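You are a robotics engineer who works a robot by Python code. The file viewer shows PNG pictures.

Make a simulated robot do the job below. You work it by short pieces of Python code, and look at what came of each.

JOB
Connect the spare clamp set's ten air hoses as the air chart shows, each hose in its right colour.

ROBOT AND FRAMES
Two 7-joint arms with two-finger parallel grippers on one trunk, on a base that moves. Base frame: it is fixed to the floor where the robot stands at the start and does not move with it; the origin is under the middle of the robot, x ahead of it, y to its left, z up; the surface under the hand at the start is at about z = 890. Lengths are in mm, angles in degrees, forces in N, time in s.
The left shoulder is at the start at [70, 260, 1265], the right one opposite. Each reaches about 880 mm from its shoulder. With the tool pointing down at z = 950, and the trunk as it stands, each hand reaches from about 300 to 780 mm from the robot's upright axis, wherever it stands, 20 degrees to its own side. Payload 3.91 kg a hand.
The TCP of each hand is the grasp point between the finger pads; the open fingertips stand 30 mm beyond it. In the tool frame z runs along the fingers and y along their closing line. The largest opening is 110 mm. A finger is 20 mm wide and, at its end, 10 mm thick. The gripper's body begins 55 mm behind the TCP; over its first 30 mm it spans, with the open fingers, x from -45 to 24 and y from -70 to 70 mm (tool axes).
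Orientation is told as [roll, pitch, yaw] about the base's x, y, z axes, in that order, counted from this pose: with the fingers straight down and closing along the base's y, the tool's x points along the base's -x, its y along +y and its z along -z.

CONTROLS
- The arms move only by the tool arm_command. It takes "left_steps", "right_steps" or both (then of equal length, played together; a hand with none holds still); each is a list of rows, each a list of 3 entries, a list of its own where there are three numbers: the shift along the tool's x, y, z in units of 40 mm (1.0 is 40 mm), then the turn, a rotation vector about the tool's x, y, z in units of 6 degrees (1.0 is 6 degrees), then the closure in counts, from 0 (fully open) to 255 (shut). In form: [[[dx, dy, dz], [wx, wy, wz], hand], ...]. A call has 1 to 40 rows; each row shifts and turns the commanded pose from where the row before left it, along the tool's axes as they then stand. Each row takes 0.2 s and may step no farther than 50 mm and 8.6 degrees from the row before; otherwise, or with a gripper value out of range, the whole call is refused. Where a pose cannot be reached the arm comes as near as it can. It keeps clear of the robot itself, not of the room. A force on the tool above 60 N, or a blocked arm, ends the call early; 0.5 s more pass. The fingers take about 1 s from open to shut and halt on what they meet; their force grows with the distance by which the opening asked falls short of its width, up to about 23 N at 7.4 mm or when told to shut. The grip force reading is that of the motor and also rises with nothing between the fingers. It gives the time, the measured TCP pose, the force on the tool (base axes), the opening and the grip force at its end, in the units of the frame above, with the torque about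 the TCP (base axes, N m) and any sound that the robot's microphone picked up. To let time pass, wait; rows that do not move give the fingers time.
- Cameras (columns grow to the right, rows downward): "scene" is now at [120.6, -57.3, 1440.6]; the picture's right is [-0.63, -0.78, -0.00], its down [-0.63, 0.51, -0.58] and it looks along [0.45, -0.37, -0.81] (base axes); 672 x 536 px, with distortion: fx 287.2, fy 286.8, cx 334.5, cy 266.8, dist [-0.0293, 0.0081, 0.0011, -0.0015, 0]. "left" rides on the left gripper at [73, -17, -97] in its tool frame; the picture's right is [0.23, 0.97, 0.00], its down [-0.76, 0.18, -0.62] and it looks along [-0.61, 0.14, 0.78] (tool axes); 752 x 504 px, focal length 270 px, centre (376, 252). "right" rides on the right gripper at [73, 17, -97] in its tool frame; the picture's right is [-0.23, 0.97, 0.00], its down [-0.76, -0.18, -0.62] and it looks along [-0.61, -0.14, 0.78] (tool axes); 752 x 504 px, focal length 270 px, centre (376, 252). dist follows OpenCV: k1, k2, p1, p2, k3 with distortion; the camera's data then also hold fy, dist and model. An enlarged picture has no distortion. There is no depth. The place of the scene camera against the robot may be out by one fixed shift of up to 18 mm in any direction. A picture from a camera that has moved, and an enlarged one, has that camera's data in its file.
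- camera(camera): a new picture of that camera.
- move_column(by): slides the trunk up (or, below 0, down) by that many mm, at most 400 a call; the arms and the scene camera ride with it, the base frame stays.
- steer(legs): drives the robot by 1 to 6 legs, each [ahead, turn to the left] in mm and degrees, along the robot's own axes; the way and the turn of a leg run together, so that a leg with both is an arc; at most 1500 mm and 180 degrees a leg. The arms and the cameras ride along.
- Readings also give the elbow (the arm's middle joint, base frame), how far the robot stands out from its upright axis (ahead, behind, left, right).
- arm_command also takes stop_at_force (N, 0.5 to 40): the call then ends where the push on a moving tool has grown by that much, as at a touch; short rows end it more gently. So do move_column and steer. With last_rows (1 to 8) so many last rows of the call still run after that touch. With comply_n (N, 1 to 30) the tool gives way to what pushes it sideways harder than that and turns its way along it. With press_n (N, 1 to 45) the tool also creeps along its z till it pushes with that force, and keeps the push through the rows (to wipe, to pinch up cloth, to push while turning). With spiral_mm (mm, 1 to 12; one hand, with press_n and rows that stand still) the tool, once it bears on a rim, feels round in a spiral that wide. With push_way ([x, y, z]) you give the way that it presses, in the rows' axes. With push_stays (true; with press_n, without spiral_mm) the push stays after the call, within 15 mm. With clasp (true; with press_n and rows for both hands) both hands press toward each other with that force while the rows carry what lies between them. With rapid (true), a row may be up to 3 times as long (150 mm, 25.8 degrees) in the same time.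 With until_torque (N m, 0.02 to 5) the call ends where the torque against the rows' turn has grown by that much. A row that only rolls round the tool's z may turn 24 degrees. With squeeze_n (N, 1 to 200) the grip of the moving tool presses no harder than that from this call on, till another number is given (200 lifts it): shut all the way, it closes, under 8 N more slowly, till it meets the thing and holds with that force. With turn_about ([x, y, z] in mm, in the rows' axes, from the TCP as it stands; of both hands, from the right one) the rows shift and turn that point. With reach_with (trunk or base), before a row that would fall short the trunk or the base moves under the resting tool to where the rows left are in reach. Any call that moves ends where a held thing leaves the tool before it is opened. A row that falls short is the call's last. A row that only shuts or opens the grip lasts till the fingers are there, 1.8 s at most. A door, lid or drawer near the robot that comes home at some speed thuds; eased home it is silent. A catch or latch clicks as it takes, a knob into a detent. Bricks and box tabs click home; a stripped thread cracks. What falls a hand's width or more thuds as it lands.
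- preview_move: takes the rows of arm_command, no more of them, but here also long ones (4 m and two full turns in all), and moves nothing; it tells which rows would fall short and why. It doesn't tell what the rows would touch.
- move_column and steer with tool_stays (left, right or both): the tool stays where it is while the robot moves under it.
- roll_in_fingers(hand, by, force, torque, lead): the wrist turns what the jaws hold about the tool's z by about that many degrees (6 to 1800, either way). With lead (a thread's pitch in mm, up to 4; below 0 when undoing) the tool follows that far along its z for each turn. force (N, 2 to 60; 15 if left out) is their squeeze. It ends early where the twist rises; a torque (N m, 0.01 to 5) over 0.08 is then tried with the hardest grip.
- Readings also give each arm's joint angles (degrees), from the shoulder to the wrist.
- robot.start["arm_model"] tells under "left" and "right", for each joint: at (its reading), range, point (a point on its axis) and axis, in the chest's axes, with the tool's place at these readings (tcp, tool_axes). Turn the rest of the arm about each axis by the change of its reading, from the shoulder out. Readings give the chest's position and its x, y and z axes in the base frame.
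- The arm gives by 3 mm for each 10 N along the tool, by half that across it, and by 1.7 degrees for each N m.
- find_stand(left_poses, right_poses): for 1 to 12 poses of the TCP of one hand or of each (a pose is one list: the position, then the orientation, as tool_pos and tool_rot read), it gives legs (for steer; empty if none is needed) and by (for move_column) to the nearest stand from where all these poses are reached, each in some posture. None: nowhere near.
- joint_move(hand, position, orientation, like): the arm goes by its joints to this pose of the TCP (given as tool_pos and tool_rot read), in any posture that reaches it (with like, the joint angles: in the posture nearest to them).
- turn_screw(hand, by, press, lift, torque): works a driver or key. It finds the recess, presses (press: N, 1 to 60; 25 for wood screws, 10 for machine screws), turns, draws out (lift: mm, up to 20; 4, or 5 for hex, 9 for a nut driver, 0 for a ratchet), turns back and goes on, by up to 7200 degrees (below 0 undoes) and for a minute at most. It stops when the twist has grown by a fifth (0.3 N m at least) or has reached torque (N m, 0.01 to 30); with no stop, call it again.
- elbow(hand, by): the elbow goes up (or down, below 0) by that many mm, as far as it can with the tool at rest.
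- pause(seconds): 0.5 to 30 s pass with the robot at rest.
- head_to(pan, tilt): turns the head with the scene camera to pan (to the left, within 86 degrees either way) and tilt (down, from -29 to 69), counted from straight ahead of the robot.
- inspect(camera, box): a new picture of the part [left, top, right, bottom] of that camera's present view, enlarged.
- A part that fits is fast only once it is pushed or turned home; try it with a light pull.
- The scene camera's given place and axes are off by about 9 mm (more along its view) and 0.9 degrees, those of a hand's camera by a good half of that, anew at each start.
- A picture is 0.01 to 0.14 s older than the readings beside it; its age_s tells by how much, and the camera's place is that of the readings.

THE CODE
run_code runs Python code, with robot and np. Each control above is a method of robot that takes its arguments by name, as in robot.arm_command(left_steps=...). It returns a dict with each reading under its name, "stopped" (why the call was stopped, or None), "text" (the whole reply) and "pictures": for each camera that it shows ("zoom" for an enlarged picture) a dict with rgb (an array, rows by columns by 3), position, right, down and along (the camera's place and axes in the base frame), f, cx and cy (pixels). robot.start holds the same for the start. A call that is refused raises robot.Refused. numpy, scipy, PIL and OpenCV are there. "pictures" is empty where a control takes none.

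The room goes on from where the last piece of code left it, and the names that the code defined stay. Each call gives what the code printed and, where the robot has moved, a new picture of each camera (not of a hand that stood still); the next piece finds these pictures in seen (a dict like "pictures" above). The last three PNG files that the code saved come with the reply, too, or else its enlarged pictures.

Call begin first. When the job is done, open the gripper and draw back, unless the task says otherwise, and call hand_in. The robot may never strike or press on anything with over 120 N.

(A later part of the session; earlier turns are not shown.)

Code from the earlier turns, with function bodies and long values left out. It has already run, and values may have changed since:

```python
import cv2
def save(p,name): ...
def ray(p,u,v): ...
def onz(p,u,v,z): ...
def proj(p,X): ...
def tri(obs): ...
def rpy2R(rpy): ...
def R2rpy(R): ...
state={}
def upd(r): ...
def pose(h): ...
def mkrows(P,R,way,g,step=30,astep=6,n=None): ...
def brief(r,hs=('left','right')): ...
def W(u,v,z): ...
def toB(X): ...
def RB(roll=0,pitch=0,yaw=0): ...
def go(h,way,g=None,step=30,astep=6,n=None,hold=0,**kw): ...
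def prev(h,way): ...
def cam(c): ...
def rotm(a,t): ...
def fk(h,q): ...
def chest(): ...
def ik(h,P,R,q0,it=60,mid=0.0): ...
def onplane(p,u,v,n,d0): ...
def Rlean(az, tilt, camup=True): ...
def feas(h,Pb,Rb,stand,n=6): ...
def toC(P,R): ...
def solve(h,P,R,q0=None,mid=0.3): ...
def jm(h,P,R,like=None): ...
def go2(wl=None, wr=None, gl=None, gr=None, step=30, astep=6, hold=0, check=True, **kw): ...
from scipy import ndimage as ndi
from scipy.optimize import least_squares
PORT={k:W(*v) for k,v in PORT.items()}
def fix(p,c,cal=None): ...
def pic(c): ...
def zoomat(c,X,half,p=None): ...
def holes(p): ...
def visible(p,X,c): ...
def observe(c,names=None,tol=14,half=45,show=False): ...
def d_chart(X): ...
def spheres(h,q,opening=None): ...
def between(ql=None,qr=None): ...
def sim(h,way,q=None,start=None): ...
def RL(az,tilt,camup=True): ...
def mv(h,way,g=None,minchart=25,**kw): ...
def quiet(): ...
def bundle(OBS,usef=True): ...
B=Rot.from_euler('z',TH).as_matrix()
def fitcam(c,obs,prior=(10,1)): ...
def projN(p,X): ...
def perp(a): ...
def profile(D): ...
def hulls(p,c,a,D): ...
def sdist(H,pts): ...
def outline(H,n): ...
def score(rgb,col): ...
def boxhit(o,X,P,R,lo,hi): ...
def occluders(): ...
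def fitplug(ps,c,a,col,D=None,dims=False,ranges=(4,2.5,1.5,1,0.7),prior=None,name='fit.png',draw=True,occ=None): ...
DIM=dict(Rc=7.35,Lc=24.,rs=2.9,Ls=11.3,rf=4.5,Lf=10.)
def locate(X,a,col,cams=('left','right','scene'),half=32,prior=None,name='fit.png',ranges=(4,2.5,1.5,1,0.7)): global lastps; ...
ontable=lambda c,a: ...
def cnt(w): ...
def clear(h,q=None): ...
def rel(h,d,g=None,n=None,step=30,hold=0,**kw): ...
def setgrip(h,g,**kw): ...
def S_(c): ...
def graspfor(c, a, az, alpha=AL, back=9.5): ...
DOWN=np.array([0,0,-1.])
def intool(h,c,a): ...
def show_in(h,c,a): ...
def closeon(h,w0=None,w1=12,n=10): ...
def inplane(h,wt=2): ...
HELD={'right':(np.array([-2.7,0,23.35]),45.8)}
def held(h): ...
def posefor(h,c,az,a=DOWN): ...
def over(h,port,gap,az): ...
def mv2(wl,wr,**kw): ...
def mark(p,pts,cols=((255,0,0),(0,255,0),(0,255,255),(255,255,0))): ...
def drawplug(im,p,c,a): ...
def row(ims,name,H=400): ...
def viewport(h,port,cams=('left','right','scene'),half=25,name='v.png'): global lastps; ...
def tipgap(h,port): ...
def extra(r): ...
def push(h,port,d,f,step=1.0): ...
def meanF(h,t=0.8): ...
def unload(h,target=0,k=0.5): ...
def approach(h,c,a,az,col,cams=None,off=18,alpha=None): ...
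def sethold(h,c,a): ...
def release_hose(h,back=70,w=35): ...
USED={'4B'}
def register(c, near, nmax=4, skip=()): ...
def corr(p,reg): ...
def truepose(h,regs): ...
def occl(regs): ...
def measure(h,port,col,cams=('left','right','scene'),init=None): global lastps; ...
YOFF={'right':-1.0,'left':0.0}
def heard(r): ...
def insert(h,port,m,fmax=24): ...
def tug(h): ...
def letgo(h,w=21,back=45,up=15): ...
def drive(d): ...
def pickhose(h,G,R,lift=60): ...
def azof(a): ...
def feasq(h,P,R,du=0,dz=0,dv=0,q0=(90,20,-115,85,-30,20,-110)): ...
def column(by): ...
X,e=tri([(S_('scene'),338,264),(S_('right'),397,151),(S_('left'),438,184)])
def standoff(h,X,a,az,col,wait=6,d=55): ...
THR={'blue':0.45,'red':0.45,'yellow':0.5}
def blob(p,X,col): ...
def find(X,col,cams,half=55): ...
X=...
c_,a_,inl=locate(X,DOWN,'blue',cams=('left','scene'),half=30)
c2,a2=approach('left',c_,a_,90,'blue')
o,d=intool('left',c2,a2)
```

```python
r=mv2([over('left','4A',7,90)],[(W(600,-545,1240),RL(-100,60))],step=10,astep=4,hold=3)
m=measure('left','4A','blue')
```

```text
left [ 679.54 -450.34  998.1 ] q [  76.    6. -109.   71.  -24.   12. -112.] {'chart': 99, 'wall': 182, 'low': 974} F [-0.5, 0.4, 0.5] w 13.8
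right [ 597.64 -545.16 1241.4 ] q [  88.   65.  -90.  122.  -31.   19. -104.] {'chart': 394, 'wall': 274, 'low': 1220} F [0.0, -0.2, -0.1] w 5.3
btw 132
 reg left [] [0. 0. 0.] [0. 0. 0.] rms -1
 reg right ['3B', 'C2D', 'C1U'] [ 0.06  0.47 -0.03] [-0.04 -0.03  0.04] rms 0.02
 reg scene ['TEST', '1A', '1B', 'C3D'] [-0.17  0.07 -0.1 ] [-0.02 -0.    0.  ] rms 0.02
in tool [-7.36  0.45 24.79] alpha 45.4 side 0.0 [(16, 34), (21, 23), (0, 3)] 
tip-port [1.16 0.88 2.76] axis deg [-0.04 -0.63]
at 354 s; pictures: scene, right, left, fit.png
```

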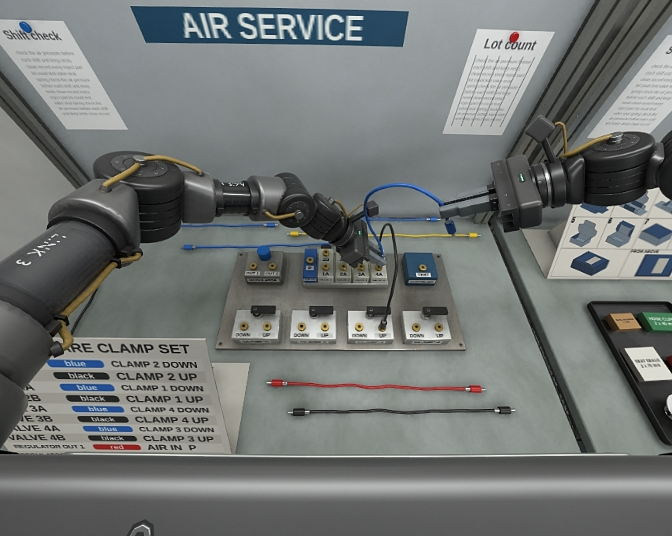

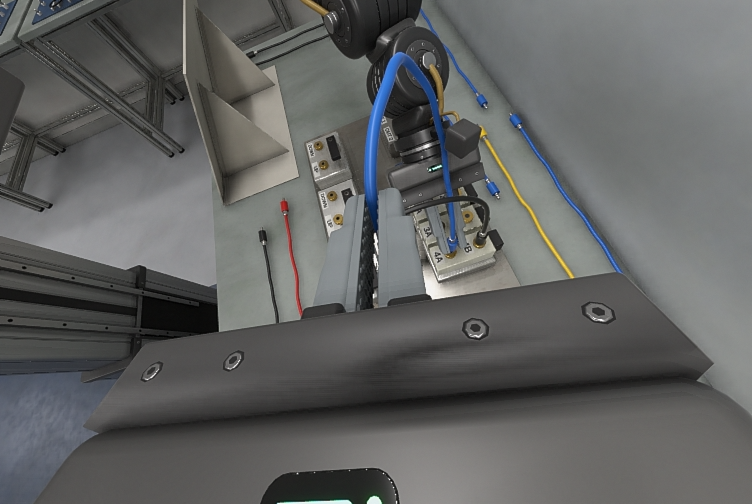

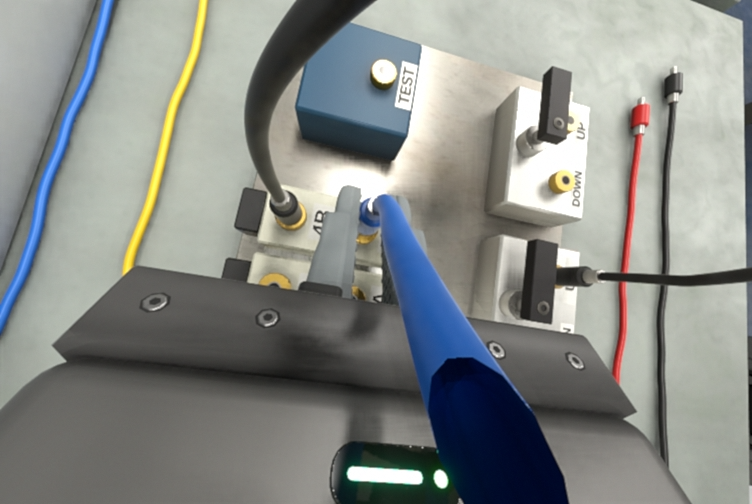

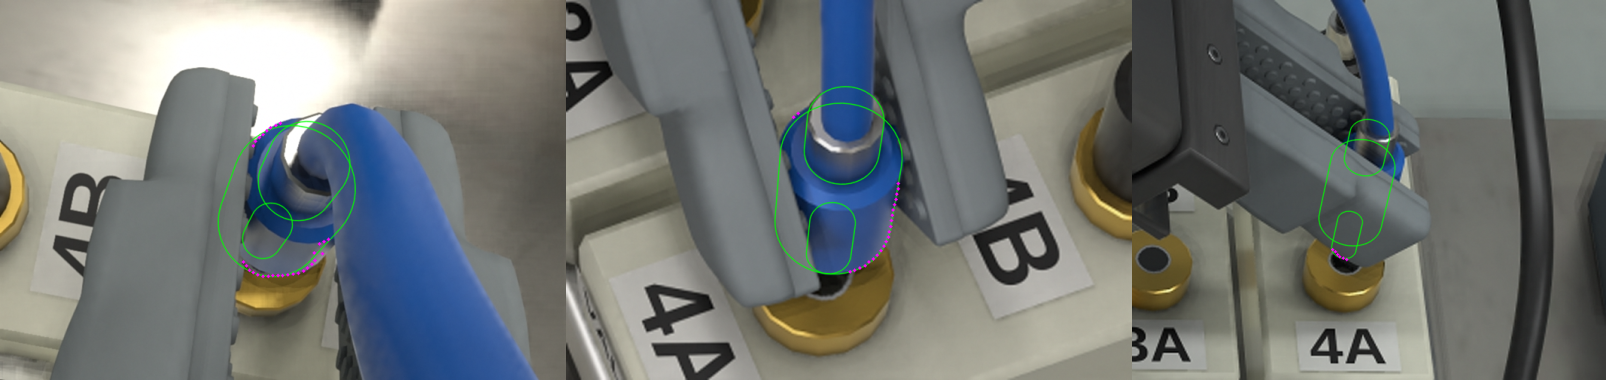

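```python
def fitplug(ps,c,a,col,D=None,ranges=(4,2.5,1.5,1,0.7),prior=None,name='fit.png',draw=True,occ=None):
    D=dict(D or DIM);c=np.array(c,float);a=np.array(a,float)/np.linalg.norm(a)
    sc_=[(score(p['rgb'],col),score(p['rgb'],'lum')) for p in ps];occ=occluders() if occ is None else occ
    for rg in ranges:
        data=[]
        for p,(S1,S2) in zip(ps,sc_):
            Hs=hulls(p,c,a,D);dep=(c-p['position'])@p['along'];k=p['f']/dep;Hh,Ww=S1.shape
            for part,n in(('collar',90),('stem',36),('ferr',44)):
                P,N=outline(Hs[part],n);ok=(P[:,0]>3)&(P[:,0]<Ww-4)&(P[:,1]>3)&(P[:,1]<Hh-4)
                if part=='collar':ok&=(sdist(Hs['ferr'],P)>0.5*k)&(sdist(Hs['stem'],P)>0.5*k)
                elif part=='stem':ok&=sdist(Hs['collar'],P)>0.7*k
                else:ok&=sdist(Hs['collar'],P)<-0.8*k
                Dr=p['along']+np.outer((P[:,0]-p['cx'])/p['f'],p['right'])+np.outer((P[:,1]-p['cy'])/p['f'],p['down']);Dr/=np.linalg.norm(Dr,axis=1)[:,None]
                w0=p['position']-c;b_=Dr@a;s_=(w0@a-b_*(Dr@w0))/np.maximum(1-b_**2,1e-3);s_=np.clip(s_,*{'collar':(-12,12),'stem':(12,24),'ferr':(-21,-12)}[part])
                X=p['position']+Dr*((c+np.outer(s_,a)-p['position'])*Dr).sum(1)[:,None]
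                for bx in occ:ok&=~boxhit(p['position'],X,*bx)
                P,N=P[ok],N[ok]
                if not len(P):continue
                rr=rg if part=='collar' else min(rg,1.2 if part=='stem' else 2.0)
                t=np.arange(-rr*k-2,rr*k+2.1,1.0);Q=P[:,None]+t[None,:,None]*N[:,None]
                val=ndi.map_coordinates(S2 if part=='stem' else S1,[Q[...,1],Q[...,0]],order=1,mode='nearest')
                g=val[:,:-4]-val[:,4:];tt=t[2:-2]
                if part=='stem':g=np.abs(g)
                if part=='ferr':g=-g
                g=g*np.exp(-0.5*(tt/(rr*k))**2);j=g.argmax(1);gm=g.max(1)
                w=np.clip(gm/0.25,0,1)*(gm>0.03)*(1 if part!='stem' else (0.5 if rg<1.3 else 0))
                data.append((p,part,P+tt[j][:,None]*N,w,k))
        e1,e2=perp(a);c0,a0=c.copy(),a.copy()
        def unpack(x):
            aa=a0+(x[3]*e1+x[4]*e2)/15;return c0+x[:3],aa/np.linalg.norm(aa)
        def res(x):
            cc,aa=unpack(x);r=[];cache={}
            for p,part,Q,w,k in data:
                if id(p) not in cache:cache[id(p)]=hulls(p,cc,aa,D)
                r.append(sdist(cache[id(p)][part],Q)/k*w)
            r.append(x*0.03)
            if prior:r.append(np.tile(prior(cc,aa)/4,16))
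            return np.concatenate(r)
        s=least_squares(res,np.zeros(5),loss='cauchy',f_scale=max(rg/5,0.15),max_nfev=15,jac='3-point');c,a=unpack(s.x)
    ims=[];inl=[]
    for p in ps:
        im=drawplug(p['rgb'].copy(),p,c,a);Hs=hulls(p,c,a,D);n_in=n_all=0
        for p2,part,Q,w,k in data:
            if p2 is p:
                d=np.abs(sdist(Hs[part],Q))/k
                if part!='stem':n_in+=int(((d<0.3)&(w>0)).sum());n_all+=len(d)
                for q_,w_ in zip(Q,w):
                    if w_>0:cv2.circle(im,(int(q_[0]),int(q_[1])),2,(255,0,255),-1)
        inl.append((n_in,n_all));ims.append(im)
    if draw:row(ims,name,380)
    return c,a,inl
def measure(h,port,col,cams=('left','right','scene'),init=None):
    regs={};ps=[]
    for cm in cams:
        p=pic(cm)
        if not visible(p,held(h)[0],cm):continue
        regs[cm]=register(cm,PORT[port],nmax=5);ps.append(corr(zoomat(cm,held(h)[0]+[0,0,-4],24,p),regs[cm]))
    P,R=truepose(h,regs);o,al=init or HELD[h];t=np.radians(al);c=P+R@(o*[1,0,1]+[0,YOFF[h],0]);a=R@np.array([-np.sin(t),0,np.cos(t)]);a0=a.copy();c0=c.copy()
    pr=lambda c,a:np.array([((c-P)@R[:,1]-YOFF[h])*0.8,a@R[:,1]*40,np.cross(a0,a)@R[:,1]*5,(c-c0)@a0*0.25])
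    c,a,inl=fitplug(ps,c,a,col,prior=pr,ranges=(3,2,1.3,0.9,0.6),occ=occl(regs))
    global lastps;lastps=ps
    o=R.T@(c-P);d=R.T@a;al=np.degrees(np.arctan2(-d[0],d[2]));tip=c+a*(12+DIM['Ls'])
    print('in tool',o,'alpha',round(al,1),'side',round(np.degrees(np.arcsin(d[1])),1),inl,'\ntip-port',toB(tip-PORT[port]),'axis deg',np.degrees(toB(a)[:2]))
    return dict(c=c,a=a,tip=tip,o=o,al=al)
m=measure('left','4A','blue')
```

```text
reg left [] [0. 0. 0.] [0. 0. 0.] rms -1
 reg right ['3B', 'C2D', 'C1U'] [ 0.06  0.47 -0.04] [-0.04 -0.03  0.04] rms 0.02
 reg scene ['TEST', '1A', '1B', 'C3D', 'C4D'] [-0.23  0.09 -0.18] [-0.02 -0.01 -0.  ] rms 0.02
in tool [-7.28  0.29 24.51] alpha 44.8 side 0.2 [(29, 76), (51, 61), (0, 4)] 
tip-port [1.25 0.81 3.02] axis deg [-0.22 -1.15]
at 354 s; pictures: fit.png
```

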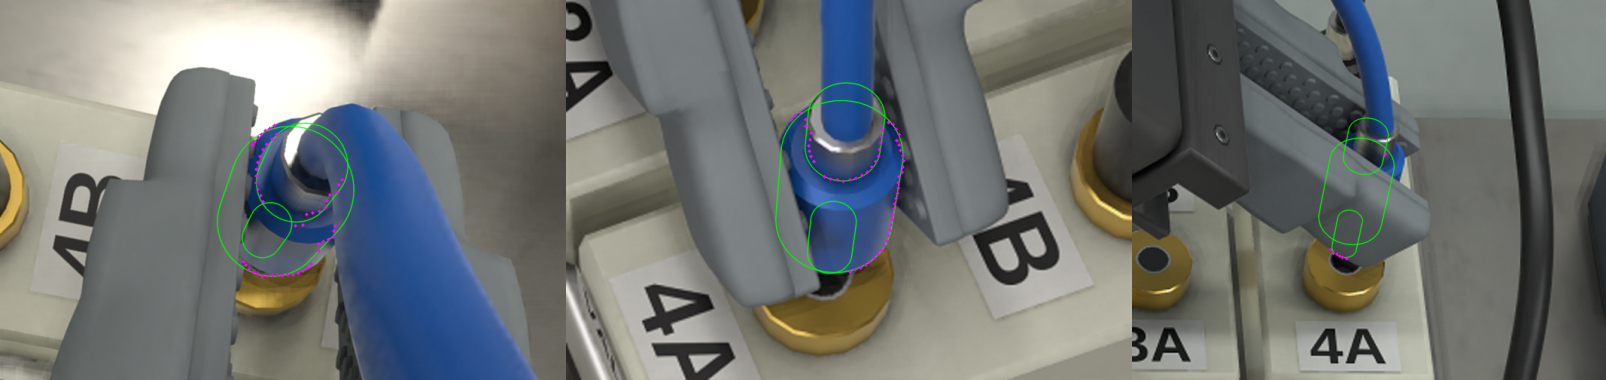

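```python
m['tip']=m['tip']+W(0,-1.0,0.5)
ok=insert('left','4A',m);print(ok)
if ok: print(tug('left'))
```

```text
depth 2.7 F [ 0.71 -0.3  -0.03] []
  depth 3.9 F [-0.64  0.14 -0.43] []
  depth 5.6 F [ 1.55 -1.37  2.27] []
  depth 7.3 F [2.05 0.11 1.87] []
  depth 8.6 F [ 1.97 -0.24  5.37] []
  depth 9.6 F [0.9  0.31 7.07] []
  depth 11.0 F [ 0.58 -0.78 10.87] []
  depth 14.1 F [ 0.15 -0.52  8.57] ['heard: snap']
  depth 14.8 F [ 1.9   0.49 13.07] []
True
  pull 2.9 N moved 3.6 mm; rest [ 1.29  0.58 -1.95]
False
at 385 s; pictures: scene, left
```

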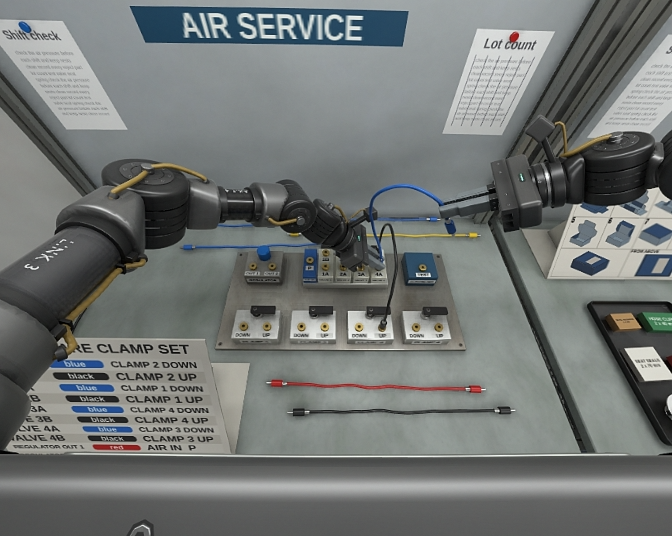

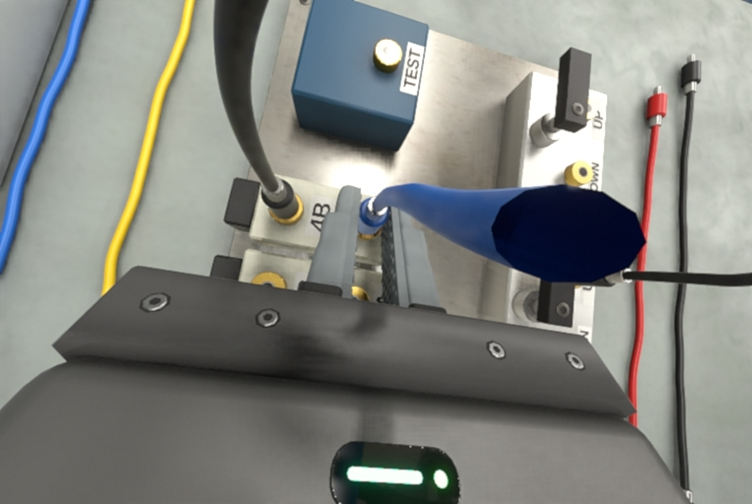

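```python
ims=[]
for f in(0,12,0,-4.5,0):
    F=unload('left',f,k=0.4);F=meanF('left');print(f,F,toB(pose('left')[0]),state['left_tool_rot'])
    if f or len(ims)==0: ims.append(zoomat('right',PORT['4A']+[0,0,12],22)['rgb'])
row(ims,'a.png')
```

```text
0 [1.25 0.85 0.05] [ 679.07 -449.13  983.  ] [0.1, 45.7, 69.2]
12 [0.63 1.31 9.49] [ 677.49 -448.67  978.5 ] [-0.2, 46.6, 68.8]
0 [-1.11 -2.01  0.52] [ 677.6  -448.95  978.6 ] [0.2, 46.0, 69.2]
-4.5 [-0.3   1.31 -3.13] [ 678.45 -449.48  981.1 ] [0.0, 45.7, 68.9]
0 [ 1.24 -2.25  0.36] [ 678.31 -449.11  981.  ] [-0.3, 46.2, 68.8]
at 416 s; pictures: scene, a.png
```

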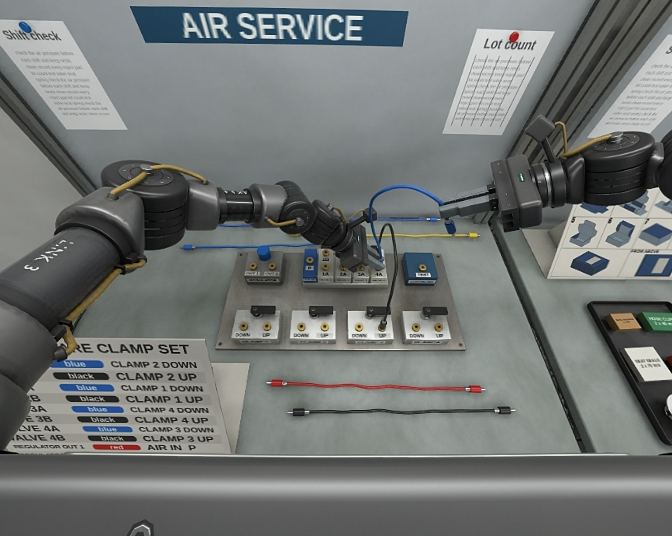

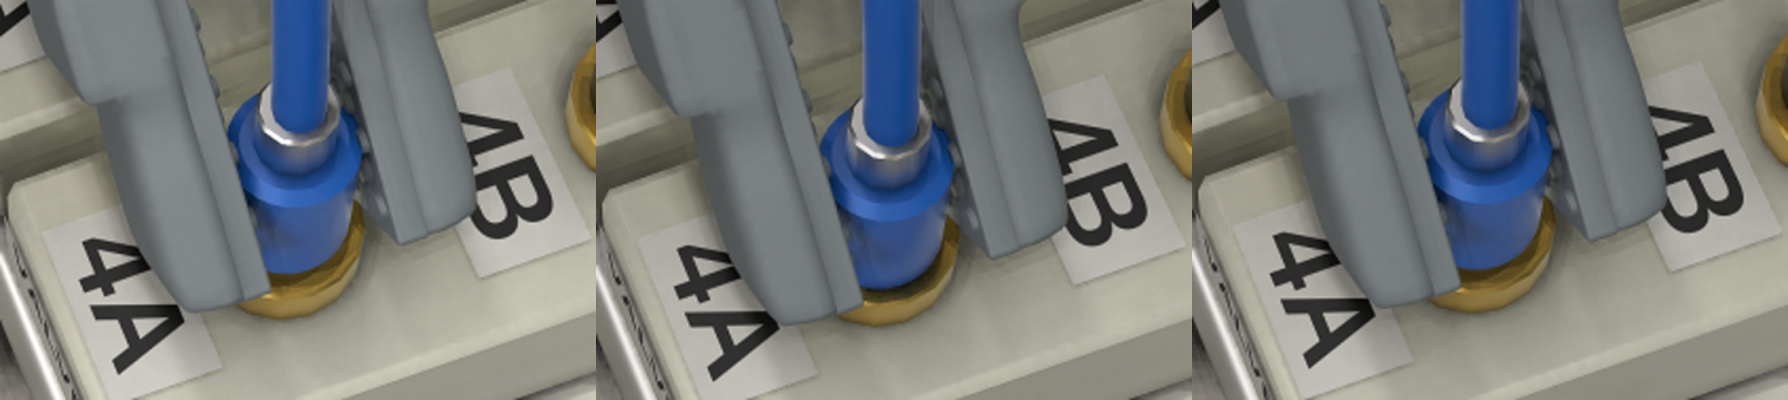

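```python
def seatheight(port,col,cams,regs=None,z0=0.5,name='fit.png'):
    # gap between the collar's front face and the port's top
    regs=regs or {c:register(c,PORT[port],nmax=5) for c in cams};X=PORT[port]+[0,0,12+z0]
    ps=[corr(zoomat(c,X,24),regs[c]) for c in cams]
    pr=lambda c,a:np.r_[(c+a*12-PORT[port])[:2]*3,a[:2]*40]
    c,a,inl=fitplug(ps,X,DOWN,col,prior=pr,ranges=(2.5,1.5,1,0.6),occ=occl(regs),name=name)
    return round(c[2]-12-PORT[port][2],2),inl
print('4B',seatheight('4B','black',['right']))
print('C3U',seatheight('C3U','black',['scene']))
print('4A now',seatheight('4A','blue',['right']))
for i in range(9):
    r=rel('left',[0,0,-1.8],step=0.6);F=meanF('left')
    print(i,'F',F,'z',pose('left')[0][2],heard(r),seatheight('4A','blue',['right']))
    if F[2]>19:break
```

```text
reg right ['C2D'] [ 0.57 -0.31 -0.35] [-0.06 -0.03 -0.03] rms 0.0
4B (np.float64(0.54), [(55, 89)])
 reg scene ['C3D', 'C4D', 'C4U', 'C2U', 'C2D'] [-0.09 -0.02  0.06] [-0.    0.01  0.  ] rms 0.01
C3U (np.float64(0.47), [(68, 89)])
 reg right ['C2D'] [ 0.57 -0.31 -0.35] [-0.06 -0.03 -0.03] rms 0.0
4A now (np.float64(2.49), [(54, 64)])
 reg right ['C2D'] [ 0.57 -0.32 -0.36] [-0.06 -0.03 -0.03] rms 0.0
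0 F [ 1.22 -1.64  4.47] z 980.9 [] (np.float64(2.61), [(54, 63)])
 reg right ['C2U', 'C2D'] [ 0.27 -0.37 -0.21] [-0.04 -0.01 -0.03] rms 0.01
1 F [ 0.9  -0.74  8.52] z 982.0 [] (np.float64(2.76), [(55, 63)])
 reg right ['C2U', 'C2D'] [ 0.3  -0.39 -0.17] [-0.04 -0.01 -0.03] rms 0.01
2 F [1.66 0.2  8.45] z 981.0 [] (np.float64(1.71), [(55, 63)])
 reg right ['C2U', 'C2D'] [ 0.32 -0.42 -0.19] [-0.04 -0.01 -0.03] rms 0.01
3 F [ 1.47 -1.34  8.72] z 979.0 [] (np.float64(0.34), [(54, 62)])
 reg right ['C2U', 'C2D'] [ 0.33 -0.44 -0.19] [-0.04 -0.01 -0.03] rms 0.01
4 F [ 2.03 -1.2  12.19] z 978.9 [] (np.float64(0.34), [(53, 62)])
 reg right ['C2D'] [-0.44 -0.73 -0.47] [-0.07  0.05  0.03] rms 0.01
5 F [ 0.69  1.8  16.38] z 978.9 [] (np.float64(0.13), [(53, 62)])
 reg right ['C2D'] [-0.39 -0.73 -0.48] [-0.07  0.05  0.03] rms 0.01
6 F [ 0.89  2.32 20.25] z 978.8 [] (np.float64(0.17), [(50, 62)])
at 427 s; pictures: scene, fit.png
```

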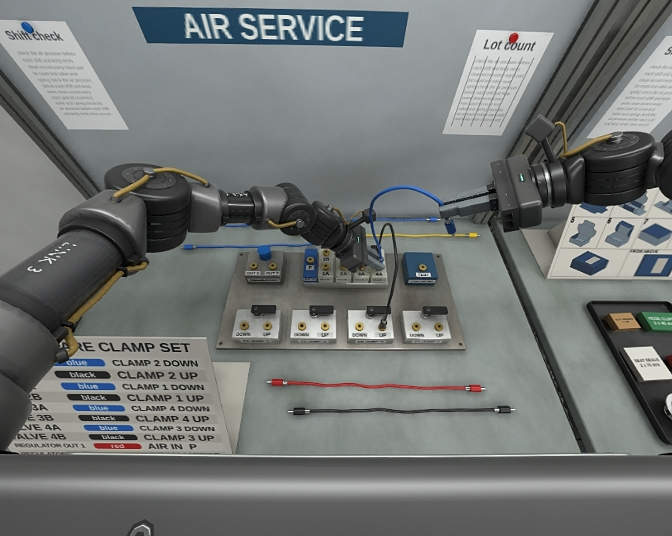

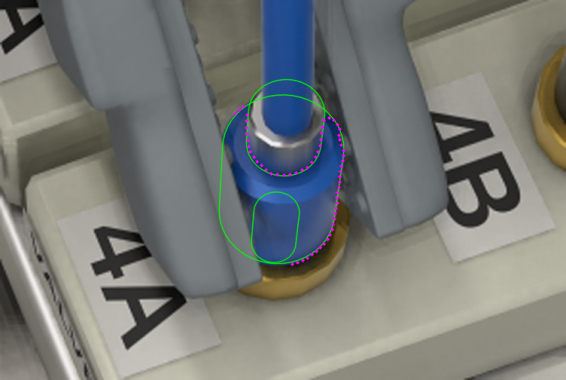

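```python
import io,contextlib
def sh(port,col,cams):
    with contextlib.redirect_stdout(io.StringIO()): return seatheight(port,col,cams)
F=meanF('left');r=rel('left',[F[0]*0.2,F[1]*0.2,6.5],step=1);
for i in range(9):
    F=meanF('left',1.2);g=sh('4A','blue',['right'])
    print(i,'F',F,'z',pose('left')[0][2],heard(r),g)
    if F[2]<-6.5 or g[0]>1.5:break
    r=rel('left',[F[0]*0.15,F[1]*0.15,0.9],step=0.45)
```

```text
0 F [ 1.53 -1.86  7.84] z 978.9 [] (np.float64(0.16), [(53, 62)])
1 F [ 0.29 -1.18  4.3 ] z 978.9 [] (np.float64(0.23), [(54, 62)])
2 F [ 0.04 -1.45  2.6 ] z 978.9 [] (np.float64(0.2), [(53, 62)])
3 F [-0.75 -2.14  0.95] z 979.0 [] (np.float64(-1.32), [(53, 61)])
4 F [-0.69  0.9   0.1 ] z 979.6 [] (np.float64(0.22), [(56, 65)])
5 F [-0.99  1.98 -0.28] z 979.6 [] (np.float64(0.58), [(55, 64)])
6 F [-1.31  2.33 -3.19] z 979.7 [] (np.float64(0.67), [(53, 64)])
7 F [-1.26  2.46 -3.02] z 979.7 [] (np.float64(0.54), [(54, 64)])
8 F [ 0.39  1.7  -3.13] z 981.3 [] (np.float64(2.5), [(56, 66)])
at 447 s; pictures: scene, fit.png
```

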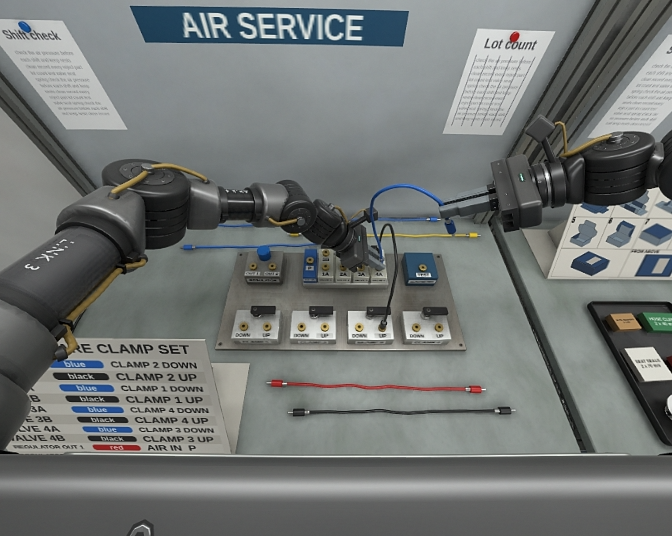

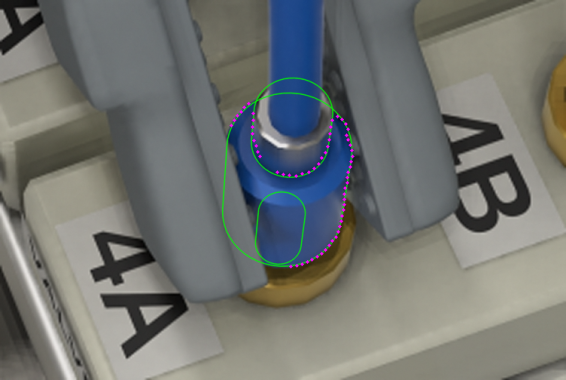

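```python
for i in range(7):
    r=rel('left',[F[0]*0.15,F[1]*0.15,1.0],step=0.5)
    F=meanF('left',1.2);g=sh('4A','blue',['right']) if i<3 else seatheight('4A','blue',['right'],z0=g[0])
    print(i,'F',F,'z',pose('left')[0][2],heard(r),g)
    if F[2]<-7.5:break
```

```text
0 F [-0.74  2.75 -3.55] z 982.1 [] (np.float64(3.84), [(59, 68)])
1 F [ 2.68 -1.84  0.03] z 985.5 [] (np.float64(6.08), [(41, 67)])
2 F [ 1.29 -1.96  0.14] z 985.6 [] (np.float64(6.55), [(51, 65)])
 reg right ['C2U', 'C2D'] [ 0.13 -0.21 -0.27] [-0.04  0.   -0.02] rms 0.01
3 F [ 1.63 -1.98  0.07] z 985.9 [] (np.float64(6.89), [(50, 65)])
 reg right ['3B', 'C2D', 'C1U'] [ 0.78 -1.26  0.95] [-0.05 -0.03 -0.01] rms 0.02
4 F [-0.67 -1.15  0.63] z 987.3 ['heard: pop'] (np.float64(10.15), [(52, 63)])
 reg right ['3B', 'C2D', 'C1U'] [ 0.76 -1.21  0.92] [-0.05 -0.04 -0.01] rms 0.02
5 F [-2.4  -1.44 -0.2 ] z 987.4 [] (np.float64(10.33), [(49, 64)])
 reg right ['C2D'] [ 0.46 -0.25 -0.29] [-0.05 -0.02 -0.02] rms 0.0
6 F [-0.06  0.14 -0.11] z 990.3 [] (np.float64(9.55), [(51, 66)])
at 463 s; pictures: scene, left, fit.png
```

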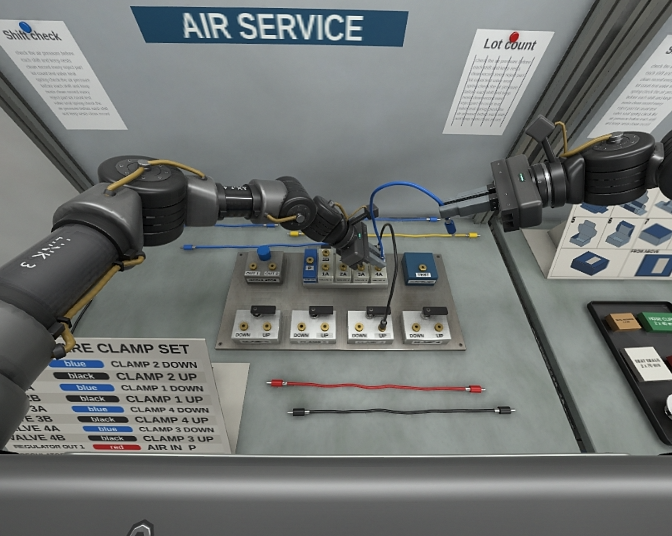

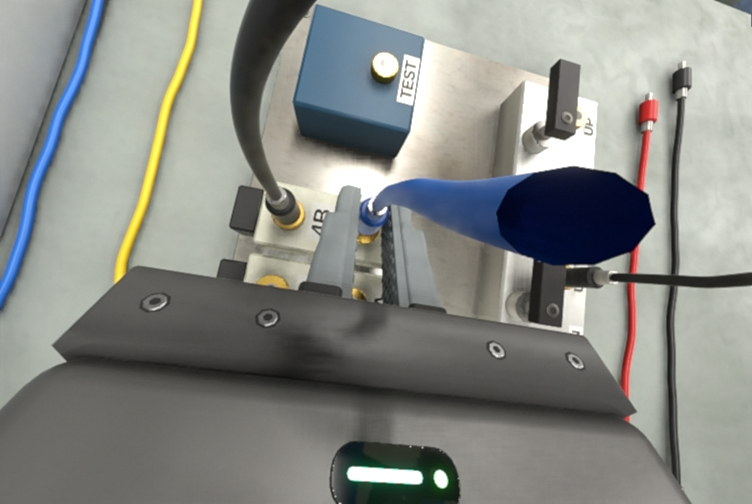

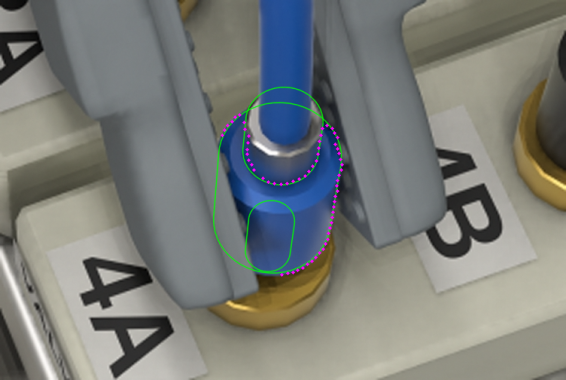

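```python
def presshome(h,fmin=14,fmax=24,n=14):
    snap=False
    F=meanF(h)
    for i in range(n):
        r=rel(h,[F[0]*0.12,F[1]*0.12,-2.2],step=0.75,hold=3);F=np.array(r[h+'_mean force']);hs=heard(r);print('  z',pose(h)[0][2],'F',toB(F),hs)
        if any('snap' in x for x in hs):snap=True
        if (snap and F[2]>fmin) or F[2]>fmax:break
    return snap
def relax(h,keep=1.5):
    # ease the push off without ever pulling
    for i in range(5):
        F=meanF(h,0.8);e=F-[0,0,keep]
        if abs(e[2])<1.2 and np.hypot(e[0],e[1])<2.5:break
        r=rel(h,np.clip(e*[0.15,0.15,0.33],-8,8),step=1.2)
        if heard(r):print(heard(r))
    return F
print(presshome('left'));print(relax('left'));print(sh('4A','blue',['right']))
```

```text
z 988.5 F [-0.23  1.92  1.22] []
  z 986.8 F [-1.18  2.48  3.51] []
  z 984.6 F [-0.82  0.86  2.96] []
  z 985.2 F [-0.64  1.17  5.48] []
  z 983.3 F [-0.97  1.94  9.19] []
  z 982.8 F [-1.33  0.67 10.51] []
  z 979.8 F [-0.61  0.45  8.66] ['heard: snap']
  z 977.6 F [-0.02  0.39 11.28] []
  z 977.6 F [-0.61  1.42 15.42] []
True
[-0.36 -1.66  2.9 ]
(np.float64(-0.06), [(53, 58)])
at 481 s; pictures: scene, left, fit.png
```

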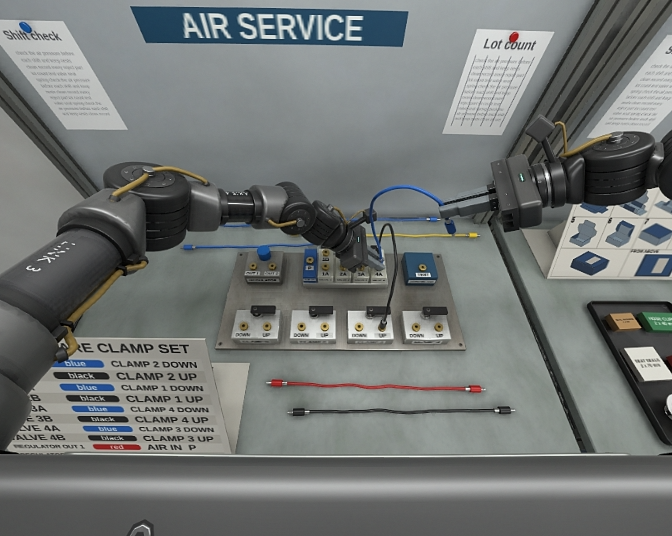

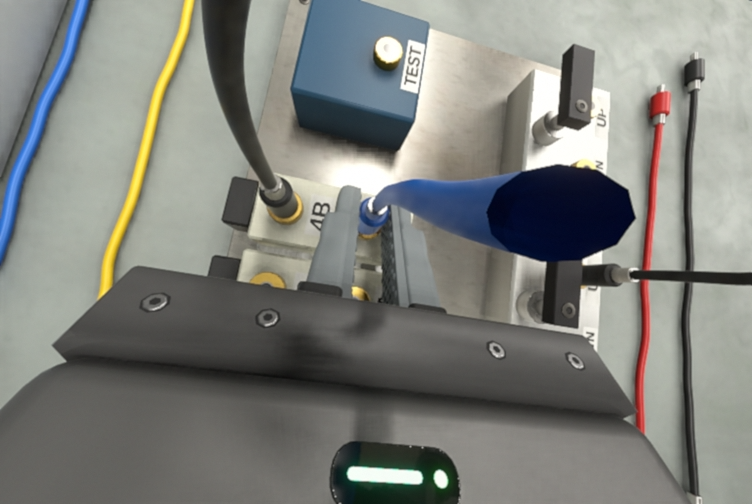

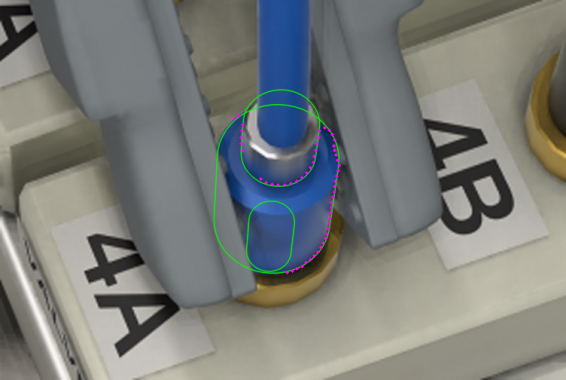

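```python
letgo('left',w=24);USED.add('4A')
r=mv('left',[(W(630,-340,1060),RL(90,46)),(W(590,-250,1170),RL(90,55))],g=cnt(42),step=15)
print('4A',sh('4A','blue',['right','scene']))
r=mv('right',[(W(585,-425,1215),RL(-92,78))],step=10,astep=3,hold=3)
```

```text
left w 24.4 []
left [ 590.6  -249.97 1169.6 ] q [  90.   47. -105.  118.  -25.   13. -107.] pred [  90.   47. -104.  118.  -26.   12. -107.] {'chart': 92, 'wall': 269, 'low': 1147} btw 250 F [0.9, 0.5, 0.4]
4A (np.float64(-0.1), [(75, 94), (87, 87)])
right [ 584.07 -424.74 1215.4 ] q [  74.   51.  -91.  119.  -11.   16. -110.] pred [  74.   51.  -91.  119.  -11.   17. -110.] {'chart': 276, 'wall': 282, 'low': 1183} btw 127 F [-0.3, -0.2, -1.5]
at 493 s; pictures: scene, right, left, fit.png
```

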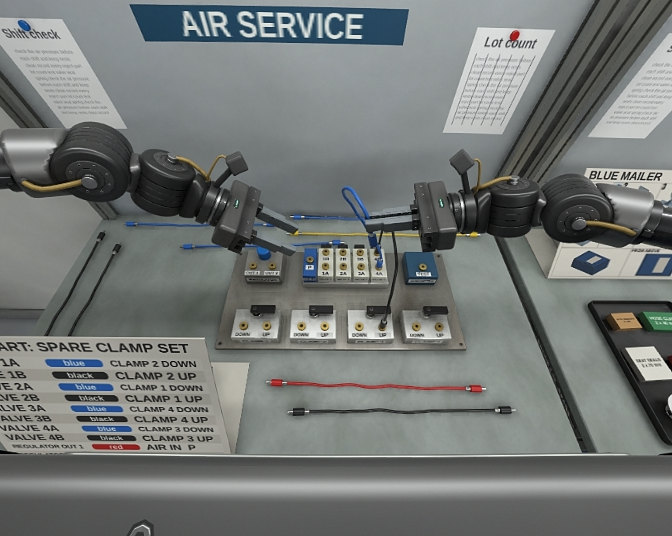

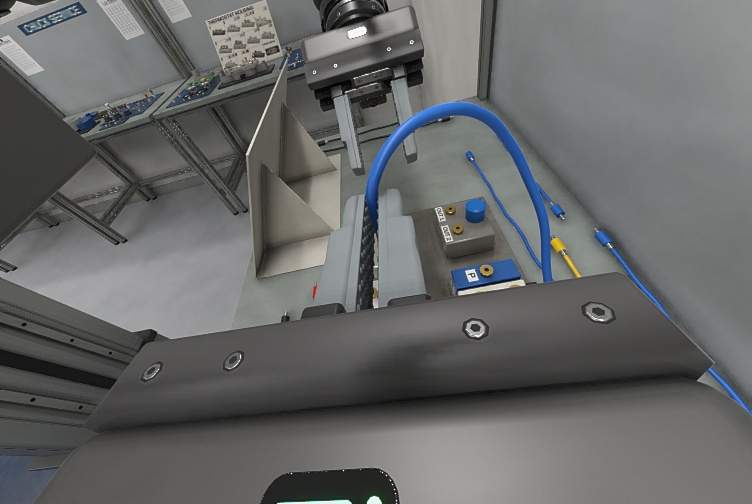

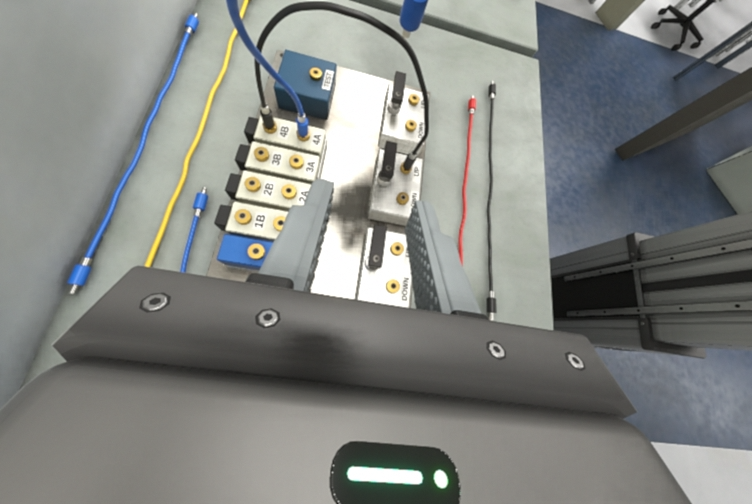

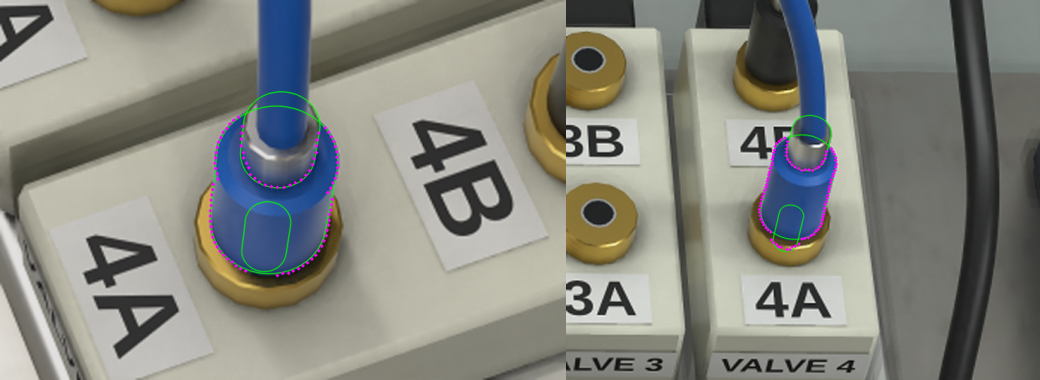

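```python
def presented(holder):
    P,R=pose(holder);return P+R@[-47,YOFF[holder],23],-R[:,0]
X,a0=presented('right');print(toB(X))
c_,a_=standoff('left',X,a0,90,'blue',wait=0.5)
```

```text
[ 583.55 -412.16 1164.6 ]
left [ 584.59 -337.89 1190.2 ] q [  89.   36. -100.  118.  -24.    4. -100.] pred [  89.   36. -101.  117.  -22.    5. -100.] {'chart': 119, 'wall': 278, 'low': 1168} btw 40 F [0.7, 0.4, -0.2]
[ 583.35 -413.14 1165.59] [-0.04 -0.26 -0.97] [(77, 89), (70, 86)]
at 495 s; pictures: scene, left, fit.png
```

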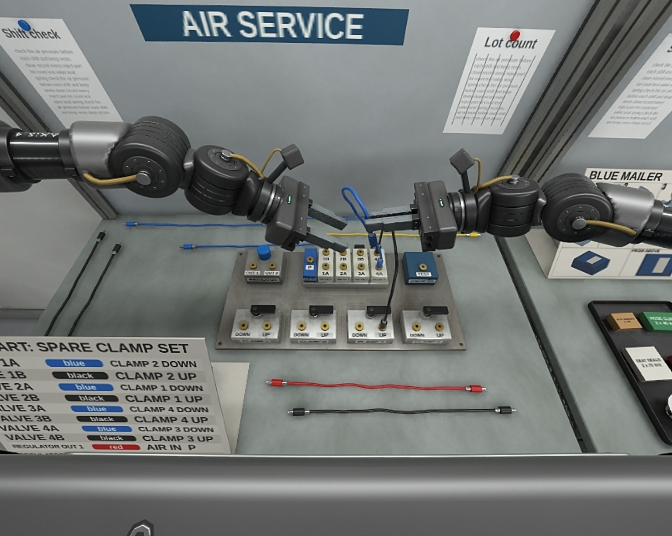

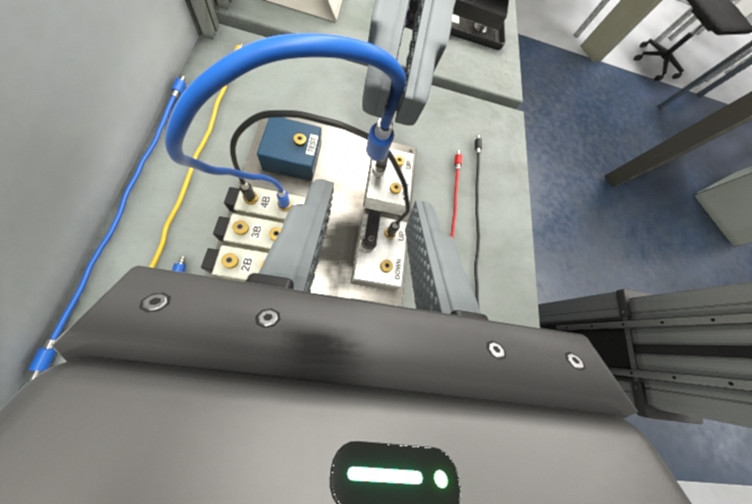

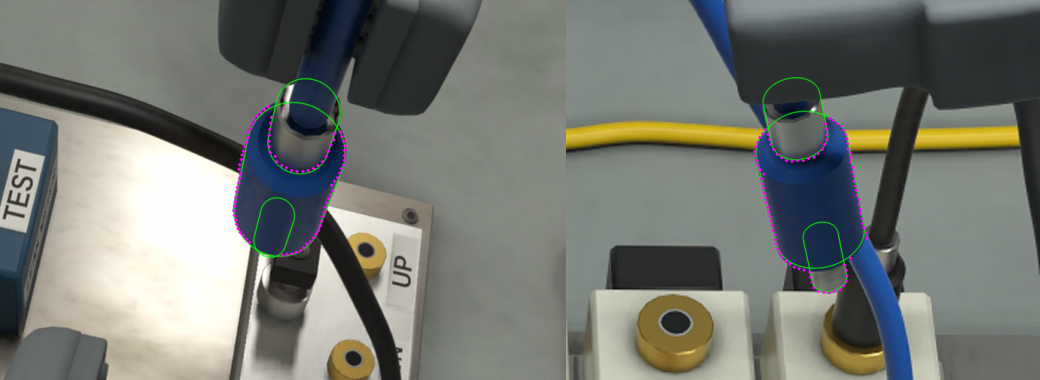

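```python
def take(h,c,a,az,col):
    c2,a2=approach(h,c,a,az,col)
    if c2 is None:return False
    o,d=intool(h,c2,a2)
    if abs(o[0]+3.2)<2.8 and abs(o[2]-23.4)<2.8 and abs(o[1])<5:
        sethold(h,c2,a2);r=closeon(h);return 12<r[h+'_gripper_width']<15.5
    print('NOT CLOSED');return False
if take('left',c_,a_,90,'blue'):
    release_hose('right',back=80)
    way=[posefor('left',W(540,-400,1080),86),over('left','C3D',30,84),over('left','C3D',-12,84)]
    print(prev('left',way),sim('left',way))
```

```text
[ 583.62 -413.37 1165.36] [-0.02 -0.26 -0.96] [(58, 65), (59, 61)]
in tool [-1.23 -0.67 23.56] alpha 45.7 side -1.4
held (array([-1.23,  0.  , 23.56]), 45.72763491163342)
left w 13.7 gf 22.9
every row is in reach (array([  70.,   19., -114.,  102.,  -19.,   -7., -118.]), np.float64(0.0), {'chart': 64, 'wall': 288, 'low': 935, 'other': 82})
at 505 s; pictures: scene, right, left, fit.png
```

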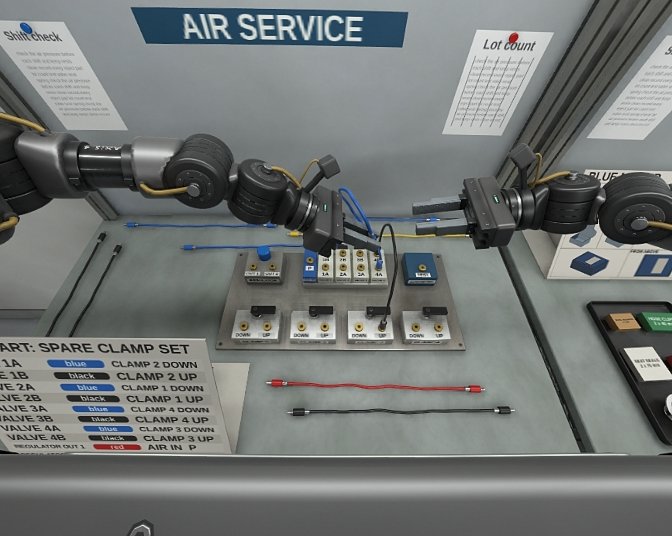

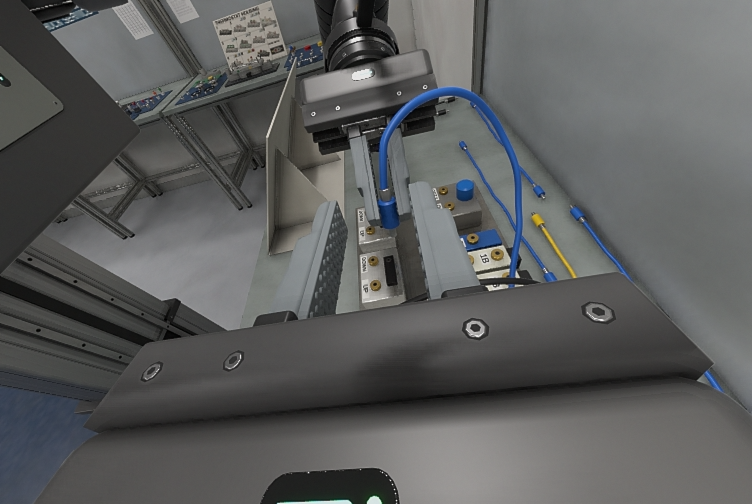

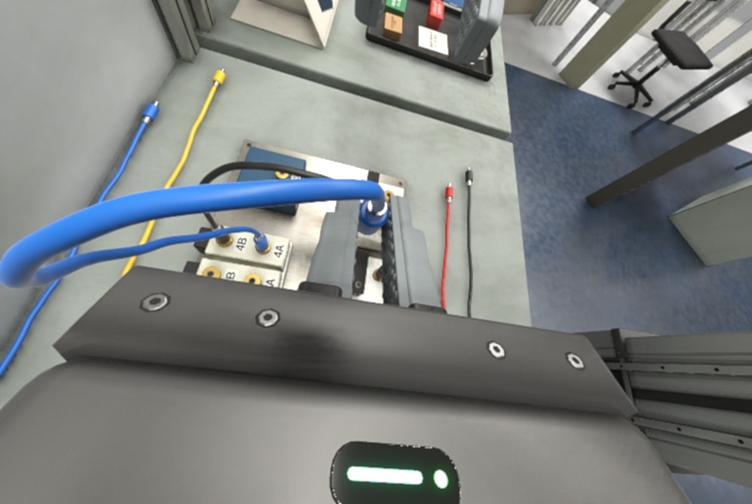

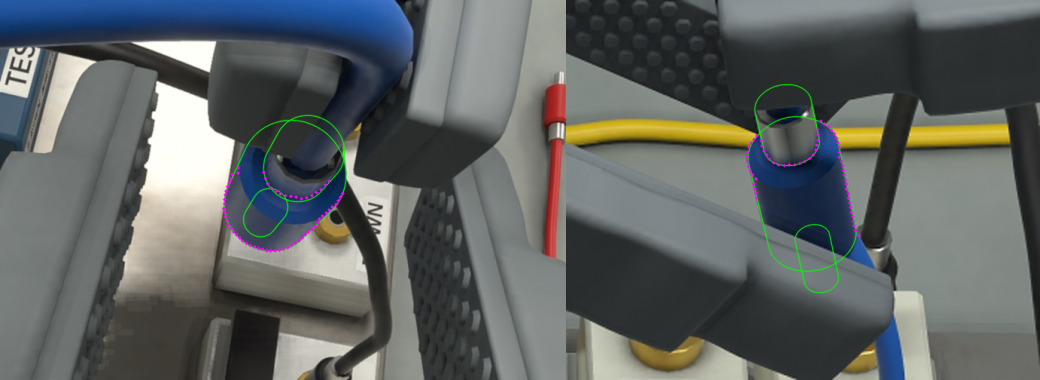

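```python
r=mv('left',[posefor('left',W(540,-400,1080),86),over('left','C3D',25,86)],step=12,astep=3,hold=1)
r=go('left',over('left','C3D',6,86),step=6,hold=2)
r=mv('right',[(W(460,-560,1150),RL(-110,65)),(W(440,-500,1030),RL(-120,62))],g=cnt(60),hold=2)
m=measure('left','C3D','blue')
```

```text
left [ 521.28 -392.37  996.7 ] q [  73.   20. -112.  107.  -21.  -11. -113.] pred [  73.   20. -112.  108.  -22.  -11. -112.] {'chart': 67, 'wall': 336, 'low': 973} btw 114 F [-0.3, 0.0, 0.3]
right [ 441.46 -498.29 1029.6 ] q [  40.   63. -105.  137.   17.  -23. -144.] pred [  40.   62. -106.  136.   18.  -22. -145.] {'chart': 293, 'wall': 444, 'low': 1009} btw 94 F [0.5, 0.3, -0.8]
 reg left ['C4D', '3A'] [-0.47 -0.61  0.43] [-0.03  0.04  0.01] rms 0.01
 reg right ['C2D', '3A'] [-0.82 -0.33  0.76] [-0.08 -0.04  0.11] rms 0.02
 reg scene ['C2D', '3A', '1A'] [-0.13 -0.    0.13] [-0.01  0.   -0.  ] rms 0.0
in tool [-4.58 -0.22 23.12] alpha 46.0 side -0.2 [(49, 71), (50, 54), (31, 33)] 
tip-port [-0.57  1.01  5.81] axis deg [-0.17  0.11]
at 514 s; pictures: scene, right, left, fit.png
```

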